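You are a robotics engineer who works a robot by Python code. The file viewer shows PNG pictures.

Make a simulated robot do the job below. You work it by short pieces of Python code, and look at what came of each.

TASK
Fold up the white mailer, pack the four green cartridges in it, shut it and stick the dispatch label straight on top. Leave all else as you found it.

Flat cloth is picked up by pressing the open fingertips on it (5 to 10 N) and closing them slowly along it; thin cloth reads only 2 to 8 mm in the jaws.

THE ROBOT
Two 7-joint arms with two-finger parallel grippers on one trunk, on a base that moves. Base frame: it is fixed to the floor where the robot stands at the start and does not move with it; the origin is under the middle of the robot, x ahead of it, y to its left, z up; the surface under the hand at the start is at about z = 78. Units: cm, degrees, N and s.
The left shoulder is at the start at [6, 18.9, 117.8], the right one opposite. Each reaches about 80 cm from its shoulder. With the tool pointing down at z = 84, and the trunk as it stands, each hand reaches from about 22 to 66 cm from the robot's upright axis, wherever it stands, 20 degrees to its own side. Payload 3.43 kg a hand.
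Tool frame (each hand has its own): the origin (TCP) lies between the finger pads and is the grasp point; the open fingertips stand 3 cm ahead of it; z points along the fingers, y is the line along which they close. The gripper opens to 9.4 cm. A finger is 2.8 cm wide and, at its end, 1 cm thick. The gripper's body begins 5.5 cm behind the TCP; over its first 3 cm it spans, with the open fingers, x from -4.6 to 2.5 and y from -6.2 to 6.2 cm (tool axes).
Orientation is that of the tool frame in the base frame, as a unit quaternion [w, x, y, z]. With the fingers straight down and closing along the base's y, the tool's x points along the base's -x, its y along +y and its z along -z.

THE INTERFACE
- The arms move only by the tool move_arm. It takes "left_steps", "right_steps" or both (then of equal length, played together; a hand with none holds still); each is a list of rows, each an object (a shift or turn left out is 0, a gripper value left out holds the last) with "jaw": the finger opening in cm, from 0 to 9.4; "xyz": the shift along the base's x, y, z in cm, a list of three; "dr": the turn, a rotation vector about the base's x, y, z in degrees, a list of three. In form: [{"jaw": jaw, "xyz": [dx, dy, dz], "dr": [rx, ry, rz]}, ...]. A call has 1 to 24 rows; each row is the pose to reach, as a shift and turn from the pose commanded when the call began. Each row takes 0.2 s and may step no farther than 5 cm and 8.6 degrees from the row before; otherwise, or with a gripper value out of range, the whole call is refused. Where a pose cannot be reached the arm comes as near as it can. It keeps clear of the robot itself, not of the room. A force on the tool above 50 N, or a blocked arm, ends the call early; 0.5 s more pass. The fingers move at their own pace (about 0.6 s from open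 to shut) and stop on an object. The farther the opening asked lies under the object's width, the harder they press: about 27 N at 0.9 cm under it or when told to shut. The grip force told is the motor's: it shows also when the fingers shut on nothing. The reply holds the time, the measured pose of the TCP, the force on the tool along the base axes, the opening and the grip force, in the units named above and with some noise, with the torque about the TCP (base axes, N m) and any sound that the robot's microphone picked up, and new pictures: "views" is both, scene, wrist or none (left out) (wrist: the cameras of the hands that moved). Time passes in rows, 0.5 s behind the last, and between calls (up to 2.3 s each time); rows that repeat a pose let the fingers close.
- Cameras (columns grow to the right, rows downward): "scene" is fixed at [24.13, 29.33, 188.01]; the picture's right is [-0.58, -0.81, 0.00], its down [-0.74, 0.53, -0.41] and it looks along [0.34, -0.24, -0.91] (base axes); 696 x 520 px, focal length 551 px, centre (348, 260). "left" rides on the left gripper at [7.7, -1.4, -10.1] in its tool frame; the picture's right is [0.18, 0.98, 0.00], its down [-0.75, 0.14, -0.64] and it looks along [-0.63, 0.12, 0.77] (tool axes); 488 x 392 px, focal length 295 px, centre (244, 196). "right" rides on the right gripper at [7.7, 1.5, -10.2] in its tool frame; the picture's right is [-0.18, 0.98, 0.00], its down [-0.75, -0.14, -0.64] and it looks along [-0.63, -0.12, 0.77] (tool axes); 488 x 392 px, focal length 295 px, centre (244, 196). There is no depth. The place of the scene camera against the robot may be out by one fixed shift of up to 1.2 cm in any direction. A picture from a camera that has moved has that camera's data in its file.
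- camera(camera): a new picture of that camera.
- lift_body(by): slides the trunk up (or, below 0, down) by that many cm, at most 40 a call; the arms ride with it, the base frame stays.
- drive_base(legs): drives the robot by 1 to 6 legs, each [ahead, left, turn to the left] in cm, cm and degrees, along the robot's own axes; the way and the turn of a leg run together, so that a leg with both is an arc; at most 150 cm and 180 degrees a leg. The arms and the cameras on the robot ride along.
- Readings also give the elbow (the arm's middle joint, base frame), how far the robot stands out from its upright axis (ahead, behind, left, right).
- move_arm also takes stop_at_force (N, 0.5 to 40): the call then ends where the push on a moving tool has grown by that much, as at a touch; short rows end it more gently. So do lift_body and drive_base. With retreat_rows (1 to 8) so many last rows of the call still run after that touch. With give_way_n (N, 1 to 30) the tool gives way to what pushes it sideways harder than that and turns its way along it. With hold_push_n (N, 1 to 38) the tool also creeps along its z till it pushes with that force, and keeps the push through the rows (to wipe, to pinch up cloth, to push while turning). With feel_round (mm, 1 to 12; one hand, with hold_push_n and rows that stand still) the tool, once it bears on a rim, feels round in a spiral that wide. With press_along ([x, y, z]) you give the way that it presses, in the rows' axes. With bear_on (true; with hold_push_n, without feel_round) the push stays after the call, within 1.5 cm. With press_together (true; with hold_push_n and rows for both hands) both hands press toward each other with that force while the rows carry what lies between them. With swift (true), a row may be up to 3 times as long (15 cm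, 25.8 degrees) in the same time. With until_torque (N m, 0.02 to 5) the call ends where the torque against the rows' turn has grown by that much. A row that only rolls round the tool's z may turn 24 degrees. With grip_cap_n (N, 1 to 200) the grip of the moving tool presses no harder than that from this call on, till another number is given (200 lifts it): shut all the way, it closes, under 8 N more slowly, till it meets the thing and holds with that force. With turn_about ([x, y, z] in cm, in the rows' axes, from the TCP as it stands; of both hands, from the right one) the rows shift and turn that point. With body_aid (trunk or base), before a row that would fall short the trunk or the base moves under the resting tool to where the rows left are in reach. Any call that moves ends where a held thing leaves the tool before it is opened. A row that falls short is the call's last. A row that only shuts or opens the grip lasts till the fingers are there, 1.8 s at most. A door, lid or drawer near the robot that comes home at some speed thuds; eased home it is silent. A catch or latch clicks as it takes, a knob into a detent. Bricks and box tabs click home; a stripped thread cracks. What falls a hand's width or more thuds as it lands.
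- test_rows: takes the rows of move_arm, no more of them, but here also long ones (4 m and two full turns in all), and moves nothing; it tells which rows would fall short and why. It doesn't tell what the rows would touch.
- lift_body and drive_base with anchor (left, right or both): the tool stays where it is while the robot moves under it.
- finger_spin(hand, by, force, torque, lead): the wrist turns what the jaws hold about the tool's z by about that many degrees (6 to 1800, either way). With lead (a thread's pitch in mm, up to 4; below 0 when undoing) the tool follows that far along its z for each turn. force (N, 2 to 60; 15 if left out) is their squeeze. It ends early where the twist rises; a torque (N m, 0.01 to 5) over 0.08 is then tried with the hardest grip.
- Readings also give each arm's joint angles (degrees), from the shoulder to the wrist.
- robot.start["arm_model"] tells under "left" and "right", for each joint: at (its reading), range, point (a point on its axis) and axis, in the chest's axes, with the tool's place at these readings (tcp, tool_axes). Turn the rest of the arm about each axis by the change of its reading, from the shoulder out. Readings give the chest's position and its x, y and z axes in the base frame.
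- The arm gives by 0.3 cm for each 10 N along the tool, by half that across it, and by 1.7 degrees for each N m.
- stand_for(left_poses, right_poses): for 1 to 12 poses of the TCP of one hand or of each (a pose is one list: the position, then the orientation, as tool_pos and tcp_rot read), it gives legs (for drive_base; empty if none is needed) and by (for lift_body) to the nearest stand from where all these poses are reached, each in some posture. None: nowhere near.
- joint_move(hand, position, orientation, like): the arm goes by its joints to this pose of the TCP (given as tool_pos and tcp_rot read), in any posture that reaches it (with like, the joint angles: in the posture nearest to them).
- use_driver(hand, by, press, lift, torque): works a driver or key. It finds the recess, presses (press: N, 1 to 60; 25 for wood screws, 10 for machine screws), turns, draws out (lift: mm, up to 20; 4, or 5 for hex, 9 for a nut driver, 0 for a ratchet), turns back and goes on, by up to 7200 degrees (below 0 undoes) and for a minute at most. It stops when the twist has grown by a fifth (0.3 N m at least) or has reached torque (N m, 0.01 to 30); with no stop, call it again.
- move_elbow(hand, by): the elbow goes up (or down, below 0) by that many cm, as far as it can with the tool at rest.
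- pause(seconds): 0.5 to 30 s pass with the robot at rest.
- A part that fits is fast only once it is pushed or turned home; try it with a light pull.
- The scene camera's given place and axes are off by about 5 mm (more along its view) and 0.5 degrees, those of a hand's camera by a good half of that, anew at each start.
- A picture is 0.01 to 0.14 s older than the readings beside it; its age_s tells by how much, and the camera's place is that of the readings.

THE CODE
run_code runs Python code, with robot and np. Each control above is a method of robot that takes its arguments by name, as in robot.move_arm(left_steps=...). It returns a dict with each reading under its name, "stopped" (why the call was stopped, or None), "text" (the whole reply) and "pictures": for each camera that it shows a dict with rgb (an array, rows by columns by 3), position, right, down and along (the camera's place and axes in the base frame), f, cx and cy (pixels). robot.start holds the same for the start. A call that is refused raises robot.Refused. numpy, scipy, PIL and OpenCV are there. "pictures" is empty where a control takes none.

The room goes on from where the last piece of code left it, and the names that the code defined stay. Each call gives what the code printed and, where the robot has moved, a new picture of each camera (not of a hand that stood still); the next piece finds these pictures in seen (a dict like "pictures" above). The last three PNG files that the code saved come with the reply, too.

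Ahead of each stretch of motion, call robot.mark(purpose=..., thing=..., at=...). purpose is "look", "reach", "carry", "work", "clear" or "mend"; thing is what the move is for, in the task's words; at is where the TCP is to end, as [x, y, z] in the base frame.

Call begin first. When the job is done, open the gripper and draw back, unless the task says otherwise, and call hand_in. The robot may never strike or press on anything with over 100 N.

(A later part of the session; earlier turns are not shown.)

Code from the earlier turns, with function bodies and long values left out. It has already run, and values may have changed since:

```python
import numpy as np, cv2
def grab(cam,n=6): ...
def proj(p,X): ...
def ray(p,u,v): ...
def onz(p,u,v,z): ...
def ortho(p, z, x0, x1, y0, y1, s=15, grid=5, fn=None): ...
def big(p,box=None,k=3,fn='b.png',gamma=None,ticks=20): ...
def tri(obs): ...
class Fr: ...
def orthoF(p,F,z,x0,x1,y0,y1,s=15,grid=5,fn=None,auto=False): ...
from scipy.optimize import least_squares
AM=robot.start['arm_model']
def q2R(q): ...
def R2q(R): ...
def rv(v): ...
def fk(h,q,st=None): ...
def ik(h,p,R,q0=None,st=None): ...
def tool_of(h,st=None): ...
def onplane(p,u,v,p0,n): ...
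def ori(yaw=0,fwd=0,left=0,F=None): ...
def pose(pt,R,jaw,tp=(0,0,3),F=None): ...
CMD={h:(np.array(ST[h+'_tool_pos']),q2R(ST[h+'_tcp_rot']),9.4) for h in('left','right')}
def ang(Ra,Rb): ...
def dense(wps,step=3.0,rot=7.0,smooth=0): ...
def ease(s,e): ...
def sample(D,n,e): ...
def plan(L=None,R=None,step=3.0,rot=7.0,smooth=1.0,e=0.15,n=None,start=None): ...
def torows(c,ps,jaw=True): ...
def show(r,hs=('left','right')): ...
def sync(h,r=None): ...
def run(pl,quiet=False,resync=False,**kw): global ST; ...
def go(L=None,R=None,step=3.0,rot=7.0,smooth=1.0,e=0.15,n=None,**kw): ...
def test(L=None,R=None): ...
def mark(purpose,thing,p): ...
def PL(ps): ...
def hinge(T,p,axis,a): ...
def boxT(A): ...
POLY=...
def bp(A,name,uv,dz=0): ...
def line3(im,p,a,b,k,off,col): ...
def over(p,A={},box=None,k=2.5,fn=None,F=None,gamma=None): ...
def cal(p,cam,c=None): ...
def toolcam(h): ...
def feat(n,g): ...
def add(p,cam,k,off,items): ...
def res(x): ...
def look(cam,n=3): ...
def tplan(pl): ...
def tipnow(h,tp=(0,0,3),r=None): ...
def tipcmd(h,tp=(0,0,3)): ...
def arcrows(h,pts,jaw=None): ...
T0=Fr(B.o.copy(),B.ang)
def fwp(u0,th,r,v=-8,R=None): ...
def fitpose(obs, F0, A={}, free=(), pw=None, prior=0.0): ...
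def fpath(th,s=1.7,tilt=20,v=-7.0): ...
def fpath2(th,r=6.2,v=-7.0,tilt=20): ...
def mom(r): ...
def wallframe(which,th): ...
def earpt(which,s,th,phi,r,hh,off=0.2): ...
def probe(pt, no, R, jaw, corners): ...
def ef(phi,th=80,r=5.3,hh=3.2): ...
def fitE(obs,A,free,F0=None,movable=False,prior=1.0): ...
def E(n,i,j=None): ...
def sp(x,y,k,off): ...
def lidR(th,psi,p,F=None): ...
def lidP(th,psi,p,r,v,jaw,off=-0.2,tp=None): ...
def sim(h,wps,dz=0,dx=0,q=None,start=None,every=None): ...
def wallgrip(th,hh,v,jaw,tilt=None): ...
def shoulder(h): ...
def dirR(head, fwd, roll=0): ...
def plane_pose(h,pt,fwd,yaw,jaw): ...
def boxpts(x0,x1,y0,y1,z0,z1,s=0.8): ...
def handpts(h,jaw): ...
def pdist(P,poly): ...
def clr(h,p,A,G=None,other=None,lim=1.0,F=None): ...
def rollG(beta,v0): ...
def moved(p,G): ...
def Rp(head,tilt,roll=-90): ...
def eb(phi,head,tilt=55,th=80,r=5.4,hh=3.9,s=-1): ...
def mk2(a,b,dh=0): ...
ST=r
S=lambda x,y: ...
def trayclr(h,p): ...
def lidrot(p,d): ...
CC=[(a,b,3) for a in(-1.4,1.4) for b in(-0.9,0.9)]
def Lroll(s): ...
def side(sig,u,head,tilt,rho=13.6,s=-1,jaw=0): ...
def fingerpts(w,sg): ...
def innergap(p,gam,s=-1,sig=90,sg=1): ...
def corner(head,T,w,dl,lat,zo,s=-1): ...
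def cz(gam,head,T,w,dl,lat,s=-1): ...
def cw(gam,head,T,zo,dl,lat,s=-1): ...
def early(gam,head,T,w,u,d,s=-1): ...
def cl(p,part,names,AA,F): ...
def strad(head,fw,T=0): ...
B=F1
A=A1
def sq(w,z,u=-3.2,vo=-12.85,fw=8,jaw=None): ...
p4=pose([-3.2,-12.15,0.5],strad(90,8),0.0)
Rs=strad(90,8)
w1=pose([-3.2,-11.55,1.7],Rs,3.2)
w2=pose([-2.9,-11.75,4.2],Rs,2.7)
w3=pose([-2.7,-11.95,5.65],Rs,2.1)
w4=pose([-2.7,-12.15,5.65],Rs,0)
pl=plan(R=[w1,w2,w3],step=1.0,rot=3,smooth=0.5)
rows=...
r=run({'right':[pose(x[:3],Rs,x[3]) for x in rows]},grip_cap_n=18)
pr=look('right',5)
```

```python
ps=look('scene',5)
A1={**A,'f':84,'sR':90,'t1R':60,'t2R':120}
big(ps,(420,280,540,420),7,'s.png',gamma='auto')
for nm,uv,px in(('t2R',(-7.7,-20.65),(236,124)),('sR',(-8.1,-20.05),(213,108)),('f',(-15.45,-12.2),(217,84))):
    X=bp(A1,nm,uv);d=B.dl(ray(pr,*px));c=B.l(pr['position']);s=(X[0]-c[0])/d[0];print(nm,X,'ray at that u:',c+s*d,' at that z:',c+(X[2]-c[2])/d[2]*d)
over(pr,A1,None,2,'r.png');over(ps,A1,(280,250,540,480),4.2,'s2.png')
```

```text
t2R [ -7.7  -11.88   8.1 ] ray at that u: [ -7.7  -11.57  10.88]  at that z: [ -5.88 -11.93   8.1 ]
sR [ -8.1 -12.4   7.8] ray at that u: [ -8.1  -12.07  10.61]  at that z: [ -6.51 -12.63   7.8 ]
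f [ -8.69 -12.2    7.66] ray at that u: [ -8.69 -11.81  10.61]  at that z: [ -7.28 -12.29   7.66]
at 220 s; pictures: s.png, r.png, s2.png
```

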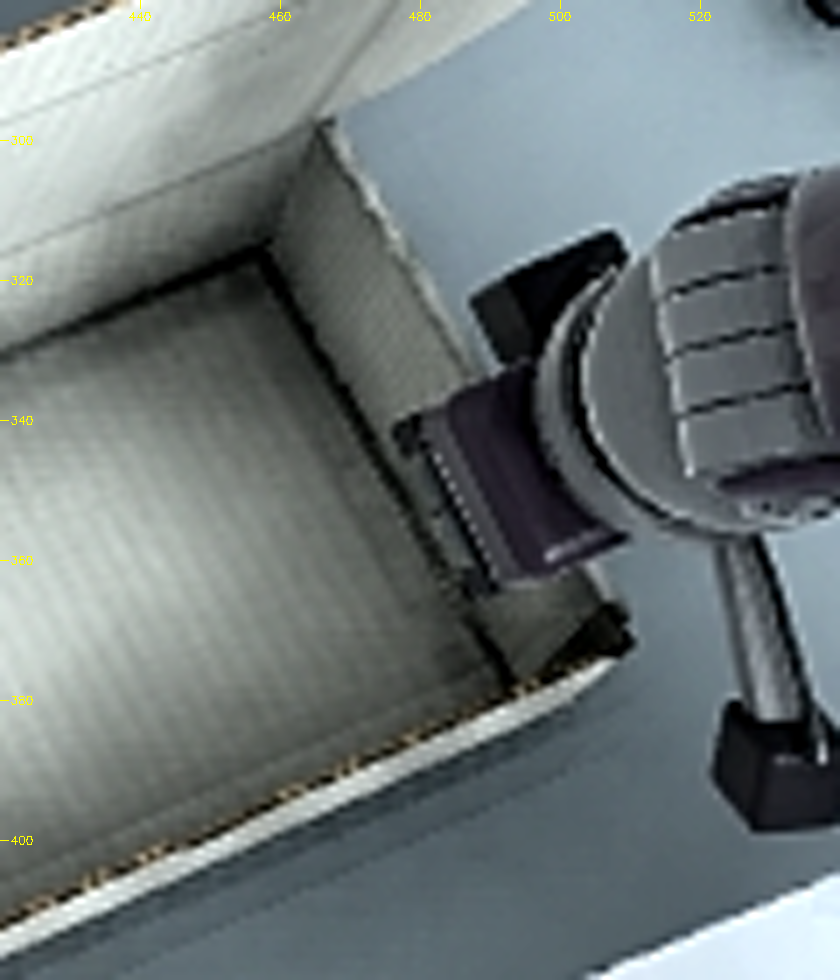

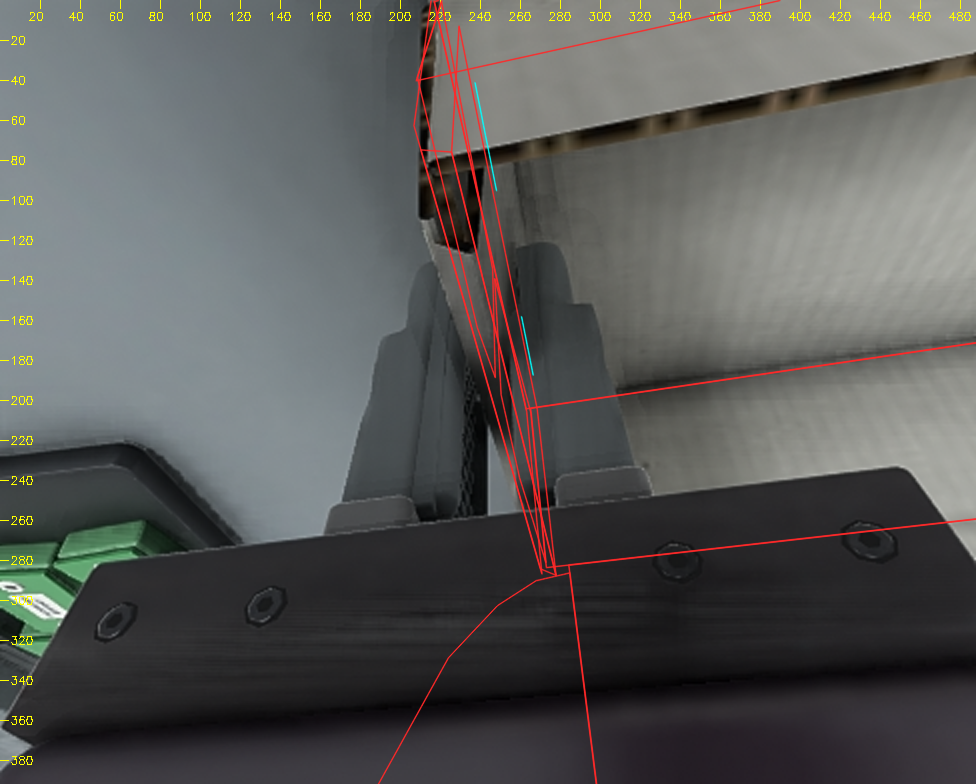

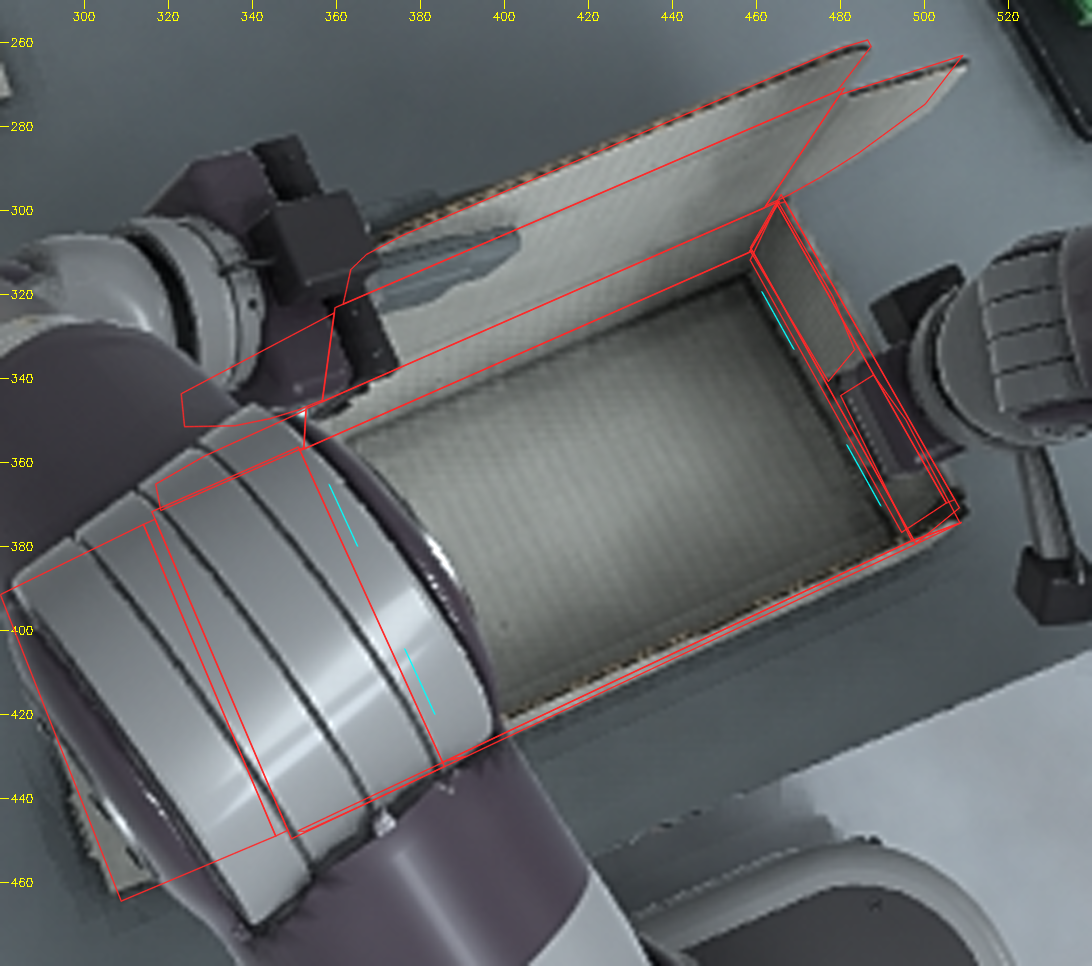

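```python
def fit6(obs,A,free,x0=None,pri=(1,1,.3,.3,.3,10)):
    def Gm(x):
        M=hinge(np.eye(4),[7.9,0,0],[0,1,0],x[3]);M=hinge(np.eye(4),[0,12.4,0],[-1,0,0],x[4])@M
        M=hinge(np.eye(4),[0,0,0],[0,0,1],x[2])@M;M[:3,3]+=[x[0],x[1],x[5]];return M
    def f(x):
        M=Gm(x);AA={**A,**dict(zip(free,x[6:]))};o=[]
        for p,n,uv,px in obs:
            X=B.w(bp(AA,n,uv)@M[:3,:3].T+M[:3,3]);px=np.array(px,float)
            if X.ndim==1: o+=list(proj(p,X)-px)
            else:
                X=X-p['position'];nn=np.cross(X[0],X[1]);nn/=np.linalg.norm(nn);o.append(p['f']*(ray(p,*px)@nn))
        return np.r_[o,x[:6]*np.array(pri)]
    s=least_squares(f,list(x0 if x0 is not None else np.zeros(6))+[A[k] for k in free])
    print('du dv yaw pitch roll dz',s.x[:6],dict(zip(free,s.x[6:].round(1))),'res',s.fun[:-6].round(1));return Gm(s.x),{**A,**dict(zip(free,map(float,s.x[6:])))},s.x[:6]
obs=[(pr,'t2R',(-7.7,-20.65),(236,124)),(pr,'sR',(-8.1,-20.05),(213,108)),(pr,'f',(-15.45,-12.2),(217,84)),(pr,'f',[(-15.45,-12.2),(-15.45,12.2)],(440,40)),
(pr,'base',[(7.9,-12.2),(7.9,12.2)],(320,193)),(pr,'base',[(7.9,-12.2),(7.9,12.2)],(480,172.5)),(pr,'t2R',[(-7.7,-20.65),(7.7,-20.65)],(255,212)),
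(ps,'f',(-15.45,-12.2),(509.5,372.5)),(ps,'f',[(-15.45,-12.2),(-15.45,12.2)],(420,412.5)),(ps,'f',[(-7.9,-12.2),(-7.9,12.2)],(420,417)),(ps,'f',[(-7.9,-12.2),(-7.9,12.2)],(498,381.5)),(ps,'b',(15.45,-12.2),(466,297.5)),(ps,'base',[(7.9,-12.2),(7.9,12.2)],(362,355))]
Gm,A2,x=fit6(obs,A1,['f','b'],[0,0,0,6,0,0],pri=(1,1,.3,.03,.3,10))
t,Rt=tool_of('right',ST);Gi=np.linalg.inv(Gm);print('TCP in box',Gi[:3,:3]@B.l(t)+Gi[:3,3],Gi[:3,:3]@B.dl(Rt[:,2]))
# palm edge
c=Rt.T@(pr['position']-t);d1=Rt.T@ray(pr,27,281);d2=Rt.T@ray(pr,452,233)
for z in(-5.0,-5.5,-6,-6.5): print(z,c+d1*(z-c[2])/d1[2],c+d2*(z-c[2])/d2[2])
```

```text
du dv yaw pitch roll dz [-0.62 -0.11 -1.37  7.11  1.25  0.04] {'f': np.float64(83.9), 'b': np.float64(91.3)} res [ 0.2 -0.1  0.4 -0.1 -1.6 -0.5 -0.9 -0.9  1.8  2.   1.3 -1.4 -1.  -0.7
 -0.   0.9 -0.5 -0.6]
TCP in box [ -2.99 -12.3    6.64] [ 0.26  0.03 -0.97]
-5.0 [ 1.69 -5.94 -5.  ] [ 1.57  5.34 -5.  ]
-5.5 [ 2.3  -5.18 -5.5 ] [ 2.19  4.94 -5.5 ]
-6 [ 2.91 -4.43 -6.  ] [ 2.81  4.53 -6.  ]
-6.5 [ 3.51 -3.67 -6.5 ] [ 3.43  4.13 -6.5 ]
at 220 s; pictures: none, as the robot has not moved
```

```python
B=Fr(B.w([x[0],x[1],0]),B.ang+x[2]);A=A2
def tcp(pt,R,jaw): return pose(pt,R,jaw,(0,0,0))
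w1=tcp([-3.0,-12.27,6.45],strad(91,15),0);w2=tcp([-1.7,-12.2,4.15],strad(90,25),0)
mark('work','white mailer, top of right wall',w2)
print(clr('right',(w2[0],w2[1],1.3),A,other=CMD['left']))
pl=plan(R=[w1,w2],step=0.7,rot=2.5,smooth=0.5)
if tplan(pl): r=run(pl,grip_cap_n=11)
show(r,['left'])
pr=look('right',5);ps=look('scene',4)
over(pr,A,None,2,'r.png');over(ps,A,(280,250,540,480),4.2,'s2.png')
```

```text
{'f+/table': 0.8, 'f+/base': 0.7, 'f+/efR': 0.5, 'f+/ebR': 0.9, 'f+/sR': 0.6, 'f+/t1R': 0.1, 'f+/t2R': 0.1, 'f-/table': 0.8, 'f-/base': 0.8, 'f-/efR': 0.3, 'f-/ebR': 0.4, 'f-/sR': 0.2, 'f-/t1R': 0.2, 'f-/t2R': 0.7, 'body/efR': 0.5, 'body/sR': 0.3, 'body/t1R': 0.1, 'body/t2R': 0.3}
9 every row is in reach
right t222.0 tip [ -0.63 -12.18   2.02] err [-0.21 -0.01  0.59] 0.5deg F [-4.06 -3.72 14.7 ] T [-0.    0.05  0.16] jaw 1.32 11.2
   > right joints allow a turn about the tool's z of: [20.0, -360.0]
left t222.0 tip [ 7.96  4.87 24.33] err [-0.01 -0.14 -0.01] 0.1deg F [0.36 1.52 7.6 ] T [ 0.08 -0.04  0.06] jaw 0.65 27.3
   > right joints allow a turn about the tool's z of: [20.0, -360.0]
at 222 s; pictures: scene, right, r.png, s2.png
```

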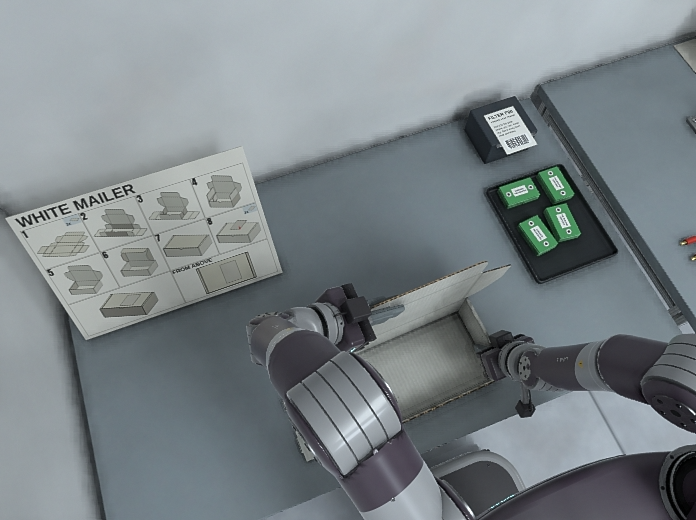

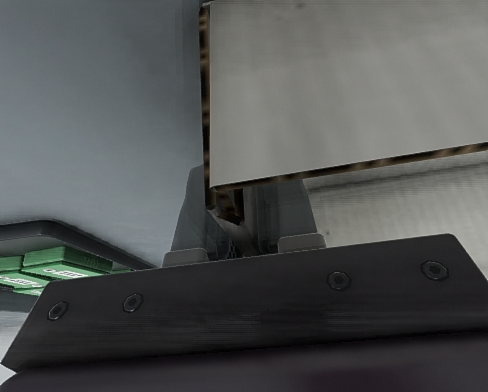

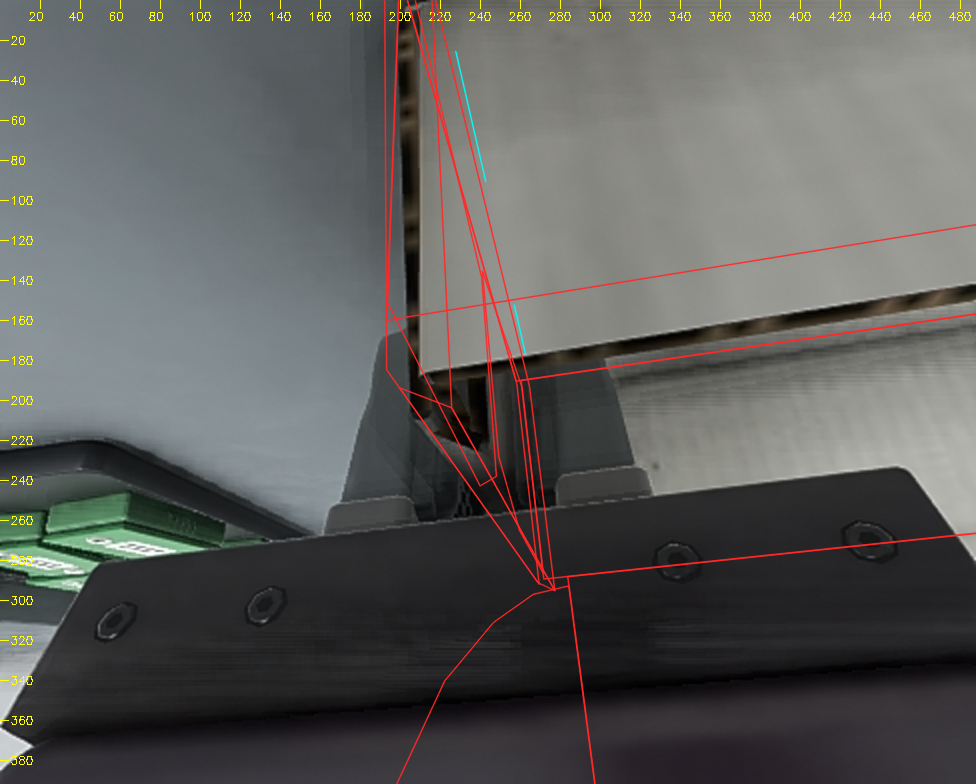

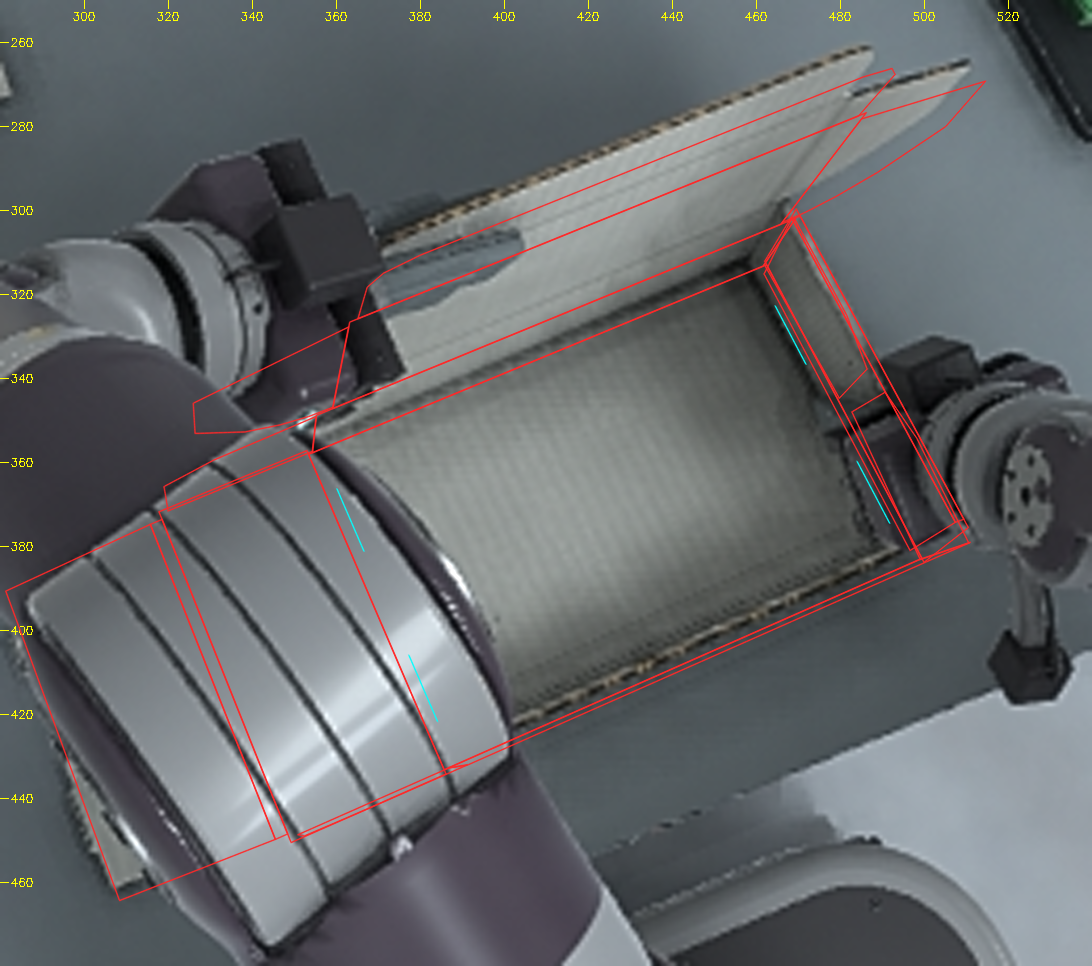

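```python
p=CMD['right'];w=(p[0]+B.d([0,0.1,-1.8]),p[1],0)
r=run(plan(R=[w],n=7,e=0),stop_at_force=26)
pr=look('right',5)
big(pr,(180,160,300,270),8,'r2.png',gamma='auto',ticks=10)
```

```text
right t223.9 tip [ -0.52 -12.11   0.93] err [-0.05 -0.02  1.32] 0.9deg F [-1.35 -7.81 38.  ] T [-0.15  0.94 -0.02] jaw 1.35 11.8
   > right joints allow a turn about the tool's z of: [10.0, -360.0]
at 224 s; pictures: scene, right, r2.png
```

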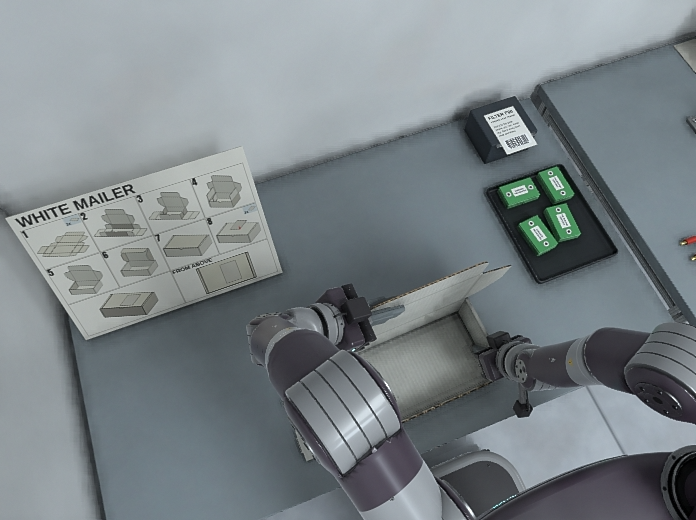

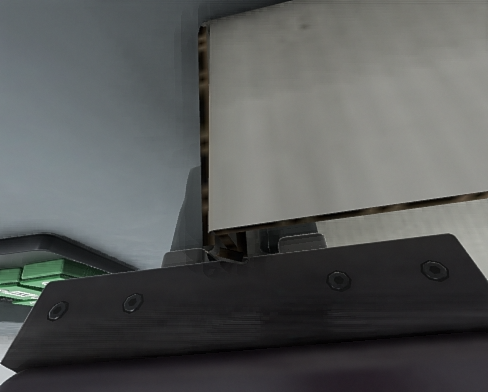

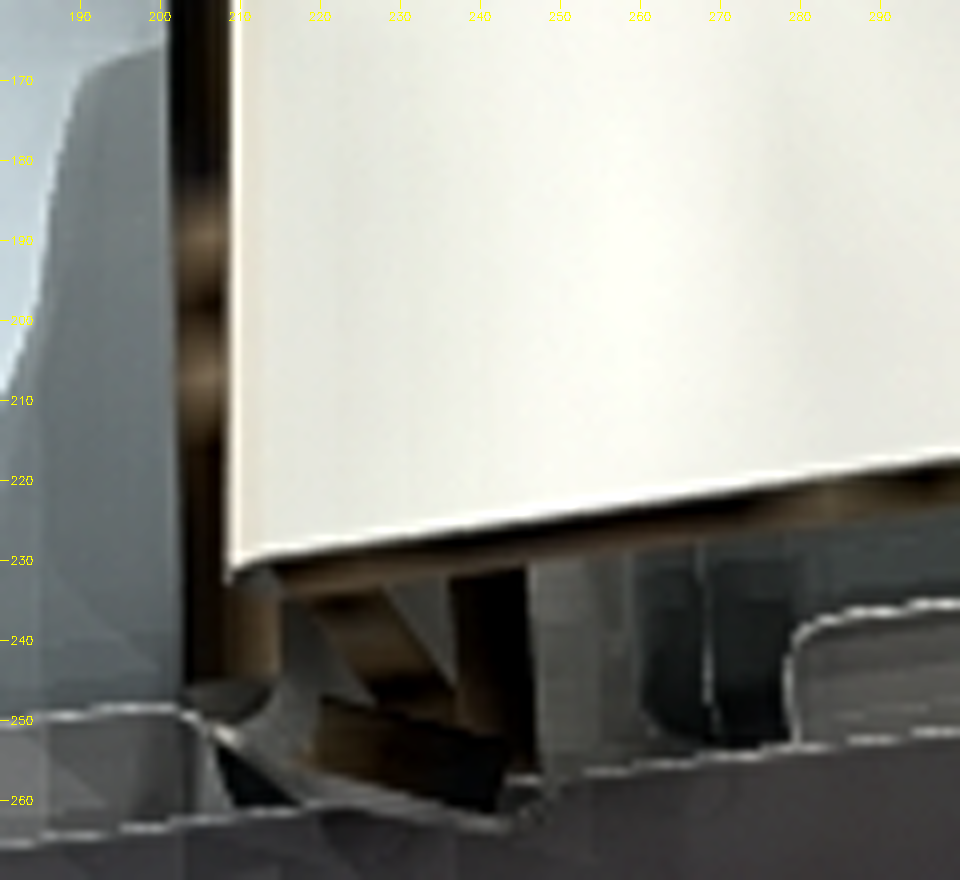

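```python
p=CMD['right'];e=p[0]+p[1]@np.array([2.25,0,-5.5]);R2=strad(90,28.5)
w=(e+B.d([0,-0.25,-0.15])-R2@np.array([2.25,0,-5.5]),R2,0)
pl=plan(R=[w],n=4,e=0)
if tplan(pl): r=run(pl)
pr=look('right',5)
big(pr,(180,160,300,270),8,'r2.png',gamma='auto',ticks=10)
```

```text
4 every row is in reach
right t226.4 tip [ -0.37 -12.2    0.9 ] err [-0.2   0.13  1.13] 2.9deg F [-2.19  1.03 32.  ] T [-0.16  1.97 -0.14] jaw 1.36 12.4
   > right joints allow a turn about the tool's z of: [0.0, -360.0]
   > heard: click, click
at 226 s; pictures: scene, r2.png
```

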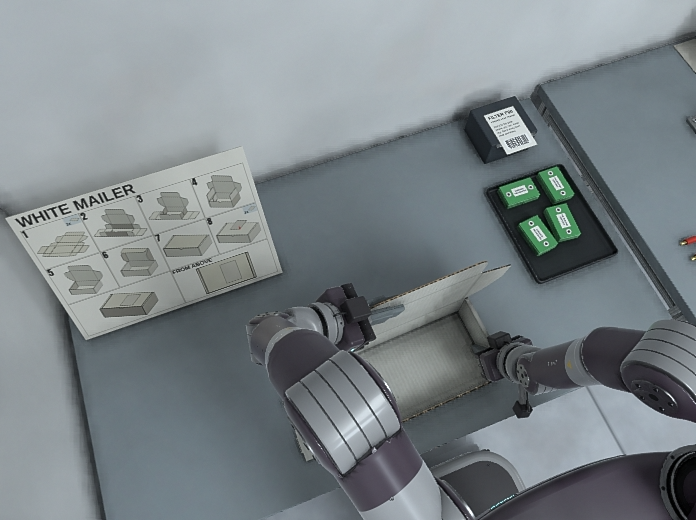

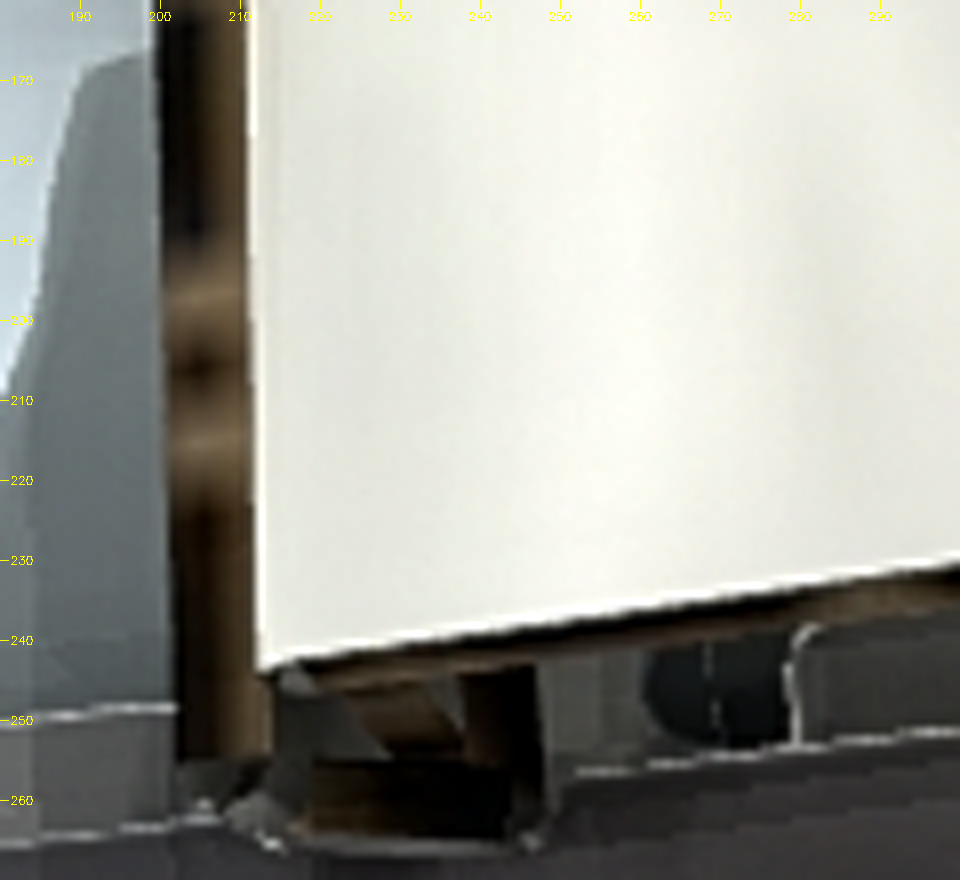

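```python
ps=look('scene',5);pr=look('right',4)
big(ps,(280,250,540,480),4.2,'s.png',gamma='auto')
print(ST['left_joint angles'],ST['right_joint angles'],ST['left_elbow'],ST['right_elbow'])
for h in('left','right'):
    t,Rt=tool_of(h,ST);print(h,B.l(t),B.dl(Rt[:,0]),B.dl(Rt[:,1]),B.dl(Rt[:,2]),B.l(shoulder(h)))
print(T0.l(B.o),B.ang-T0.ang, AM['left']['range'])
print(POLY['wL'],POLY['flap'],POLY['lid'],POLY['ebL'],CC)
big(pr,None,2,'r.png')
```

```text
[15.7, 49.3, -5.1, 106.3, -114.2, -71.5, 26.6] [-24.5, 10.0, 86.1, 74.5, -146.6, 17.3, 169.2] [30.21, 24.18, 134.85] [13.01, -10.09, 126.3]
left [ 7.72  7.61 25.8 ] [ 0.05  0.47 -0.88] [1.   0.01 0.06] [ 0.04 -0.88 -0.47] [-69.15  -1.59 -40.18]
right [ -1.67 -12.22   3.6 ] [-0.9   0.01 -0.43] [0.   1.   0.01] [ 0.43  0.01 -0.9 ] [-61.35 -38.54 -40.13]
[-2.85 -0.21  0.  ] 1.7158512629124356 [[-129.0, 129.0], [-18.0, 155.0], [-26.0, 95.0], [2.0, 147.0], [-164.0, 164.0], [-115.0, 55.0], [-172.0, 172.0]]
[(15.75, 11.4), (15.899999999999999, 12.6), (16.65, 14.0), (18.25, 15.7), (22.15, 18.0), (27.95, 18.0), (30.25, 11.4)] [(31, -11.05), (36.2, -11.05), (37.5, -10.5), (38.05, -9.1), (38.05, 9.1), (37.5, 10.5), (36.2, 11.05), (31, 11.05)] [(15.45, -11.4), (31, -11.4), (31, 11.4), (15.45, 11.4)] [(8.200000000000001, 12.2), (8.25, 19.65), (13.75, 19.65), (14.95, 17.2), (15.25, 12.2)] [(-1.4, -0.9, 3), (-1.4, 0.9, 3), (1.4, -0.9, 3), (1.4, 0.9, 3)]
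at 226 s; pictures: s.png, r.png
```

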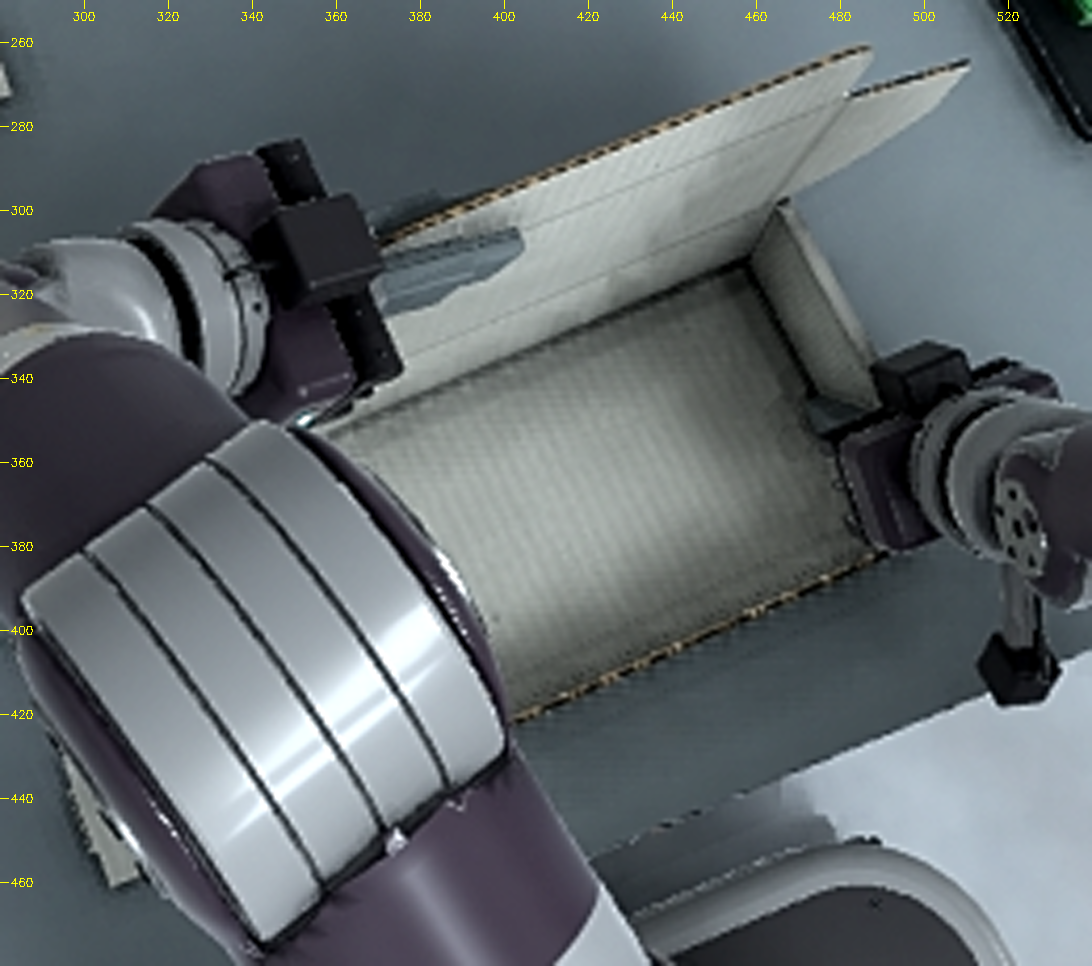

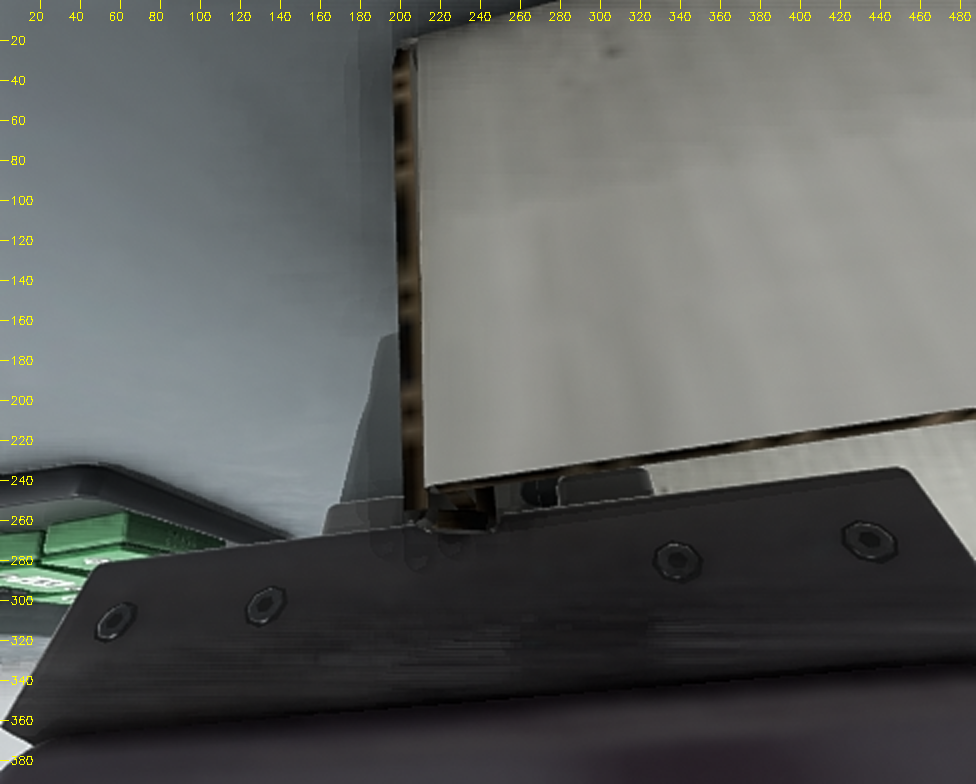

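```python
A={**A,'sR':90,'t1R':87,'t2R':93,'efR':90,'ebR':90}
obs=[(pr,'t2R',(-7.7,-20.65),(244,260)),(pr,'sR',(-8.1,-20.05),(208,256)),(pr,'f',(-15.45,-12.2),(216,245)),(pr,'f',[(-15.45,-12.2),(-15.45,12.2)],(480,208)),(pr,'f',(-7.9,-12.2),(209,22)),
(ps,'f',[(-15.45,-12.2),(-15.45,12.2)],(404,420.5)),(ps,'f',[(-15.45,-12.2),(-15.45,12.2)],(488,382.5)),(ps,'b',(15.45,-12.2),(466,298)),(ps,'base',[(7.9,-12.2),(7.9,12.2)],(362,351)),(ps,'base',[(7.9,-12.2),(7.9,12.2)],(452,313.5)),
(ps,'t2L',(-7.4,28.05),(307.5,461.5)),(ps,'flap',[(38.05,-10),(38.05,10)],(420,287.5)),(ps,'flap',[(38.05,-10),(38.05,10)],(478,262.5)),(ps,'wR',(27.95,-18),(510,264.5))]
F1,A1=fitE(obs,A,['f','b','lid'],movable=True,prior=.5)
over(ps,A1,(280,250,540,480),4.2,'s.png',F=F1)
t,Rt=tool_of('right',ST);print(F1.l(t),F1.dl(Rt[:,1]))
```

```text
shift [0.89 0.25 0.53] {'f': 83.7, 'b': 91.9, 'lid': 0.2} res [ 1.5  5.4  3.4  7.6 -4.   1.9 -1.8  0.6 -6.1  0.8  0.7 -0.3  0.3 -0.7
 -1.2 -1.3 -0.1 -0.5  0.6 -0.2 -0.2]
[ -2.67 -12.44   3.6 ] [0.01 1.   0.01]
at 226 s; pictures: s.png
```

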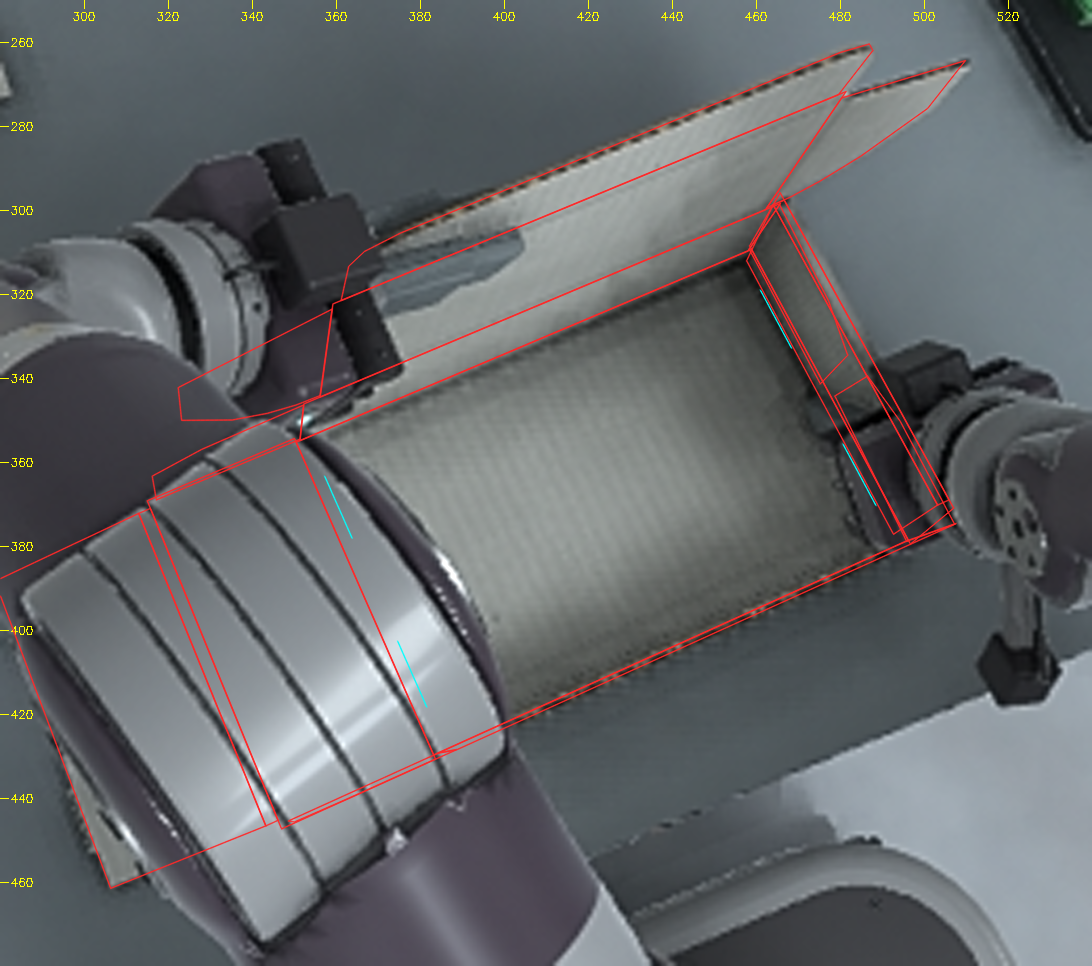

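```python
B=Fr(B.w([0.89,0.1,0]),B.ang+0.5);A={**A1,'f':84,'b':91}
def Lp(head,tilt,roll=90): return dirR(head,tilt,roll)
print(B.dl(Lp(-90,55)[:,0]),B.dl(Lp(-90,55)[:,2]),B.dl(Lp(-90,55,180)[:,0]))
def eL(which,phi,head,tilt=55,th=85,r=5.6,hh=4.2):
    pt,no=earpt(which,1,th,phi,r,hh);return probe(pt,no,Lp(head,tilt),0,CC)
Ar={**A,'b':85,'lid':-1,'flap':0}
t,Rt=tool_of('left',ST)
L0=(t-Rt[:,2]*1.0+[0,0,0.3],Rt,3.5);L1=(t-Rt[:,2]*9+B.d([0.8,0,0.3]),Rt,5)
L2=pose([9.5,21.5,22],Lp(-90,60,140),2);L3=pose([10.6,22,9],Lp(-90,56,95),0)
phs=[-8,10,30,50,70,90,110,128,141];heads=[-92,-90,-88,-85,-82,-79,-76,-73,-71]
EB=[eL('b',p,h) for p,h in zip(phs,heads)]
for p in (L0,L1,L2,L3): print(clr('left',p,Ar))
for ph,p in zip(phs,EB): print(ph,B.l(p[0]+3*p[1][:,2]),clr('left',p,{**Ar,'b':88,'ebL':max(ph,0)}))
q=sim('left',[L0,L1,L2,L3]+EB)
```

```text
[-1. -0. -0.] [ 0.   -0.82 -0.57] [ 0.   -0.57  0.82]
{'f+/flap': 0.2}
{}
{}
{}
-8 [10.66 18.18  3.51] {}
10 [ 8.89 18.27  3.66] {'f+/ebL': 0.6, 'f-/ebL': 0.4}
30 [ 7.03 17.71  3.83] {'f+/ebL': 0.7, 'f-/ebL': 0.3}
50 [ 5.47 16.59  3.96] {'f+/ebL': 0.8, 'f-/ebL': 0.2}
70 [ 4.41 15.01  4.05] {'f+/ebL': 0.9, 'f-/ebL': 0.1}
90 [ 3.96 13.17  4.08] {'f+/ebL': 0.8, 'f-/ebL': 0.0, 'body/wL': 0.7}
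110 [ 1.47 10.63  4.06] {'f+/ebL': 0.8, 'f-/ebL': 0.0}
128 [2.26 8.99 3.99] {'f+/ebL': 0.7, 'f-/ebL': 0.0}
141 [3.11 8.01 3.92] {'f+/ebL': 0.6, 'f-/ebL': 0.1}
[  17.   49.   -6.  106. -116.  -73.   28.] err 0.0 J6 [ 6. 26. 36.] elb [-10.  22.  58.]
[  25.   49.   -9.   99. -124.  -82.   34.] err 0.0 J6 [ 7. 34. 40.] elb [-12.  25.  58.]
[  33.   66.  -12.   85. -131.  -85.  172.] err 2.0 J6 [ 8. 42. 33.] elb [-10.  31.  51.]
[  32.   85.  -12.   67. -133.  -81.  130.] err 0.0 J6 [11. 41. 22.] elb [-7. 31. 41.]
[  27.   91.  -10.   63. -132.  -76.  123.] err 0.0 J6 [11. 37. 17.] elb [-6. 29. 37.]
[  29.   86.   -8.   72. -130.  -72.  118.] err 0.0 J6 [ 9. 38. 17.] elb [-6. 30. 39.]
[  30.   82.   -5.   80. -127.  -68.  114.] err 0.0 J6 [ 6. 37. 17.] elb [-6. 30. 41.]
[  30.   78.   -3.   87. -123.  -63.  109.] err 0.0 J6 [ 4. 36. 17.] elb [-7. 30. 42.]
[  29.   74.   -0.   94. -117.  -60.  104.] err 0.0 J6 [ 2. 34. 18.] elb [-7. 30. 43.]
[  27.   72.    2.   98. -110.  -57.   99.] err 0.0 J6 [ 0. 32. 18.] elb [-6. 29. 44.]
[  26.   68.    6.  106. -100.  -55.   90.] err 0.0 J6 [-3. 29. 18.] elb [-6. 28. 45.]
[ 23.  68.   8. 107. -93. -55.  87.] err 0.0 J6 [-3. 27. 17.] elb [-6. 27. 45.]
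[ 21.  68.   8. 107. -88. -55.  87.] err 0.0 J6 [-3. 26. 17.] elb [-5. 26. 45.]
at 226 s; pictures: none, as the robot has not moved
```

```python
def eL(which,phi,head,tilt=55,th=86,r=5.2,hh=4.0,jaw=0):
    pt,no=earpt(which,1,th,phi,r,hh,off=0.15);R=Lp(head,tilt)
    d=-min(B.dl(R@(np.array(c)-[0,0,3]))@no for c in CC)
    return pose(pt+no*d,R,jaw)
L0=(t-Rt[:,2]*1.0+[0,0,0.3],Rt,4);L1=(t-Rt[:,2]*9+B.d([1.0,0,0.3]),Rt,5.5)
L2=pose([10,21.8,21],Lp(-90,60,40),3);L3=pose([11,22,8.5],Lp(-91,56,85),0);L4=eL('b',-9,-92,r=5.6)
tr,Rr=tool_of('right',ST);Rh=(tr+B.d([0,-0.05,-0.3]),strad(89.5,25),0)
pl=plan(L=[L0,L1,L2,L3,L4],step=3.2,rot=7)
n=len(pl['left']);pl['right']=plan(R=[Rh],n=3,e=0)['right']+[Rh]*(n-3)
print([clr('left',p,Ar,lim=0.8) for p in pl['left']])
mark('reach','white mailer, back left ear',L4)
if tplan(pl): r=run(pl)
ps=look('scene',4);pl_=look('left',4)
over(ps,Ar,(240,240,540,480),3.6,'s.png');over(pl_,Ar,None,2,'l.png')
```

```text
[{}, {'f+/flap': 0.0}, {'f+/flap': 0.0}, {'f+/flap': 0.1}, {}, {}, {}, {}, {}, {}, {}, {}, {}, {}, {}, {}, {}, {}, {}, {'f-/ebL': 0.8}, {'f-/ebL': 0.8}]
21 every row is in reach
left t231.1 tip [10.51 17.27  3.59] err [-0.06 -0.21 -0.4 ] 0.7deg F [-0.31 -0.89 -0.3 ] T [ 0.   -0.02  0.  ] jaw 0.0 21.1
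right t231.1 tip [ -1.47 -12.28   0.89] err [-0.03  0.05  0.33] 1.0deg F [-1.77 -0.81 11.9 ] T [-0.07  0.59  0.05] jaw 1.36 11.9
   > left joints allow a turn about the tool's z of: [290.0, -50.0]
   > right joints allow a turn about the tool's z of: [10.0, -360.0]
at 231 s; pictures: scene, left, s.png, l.png
```

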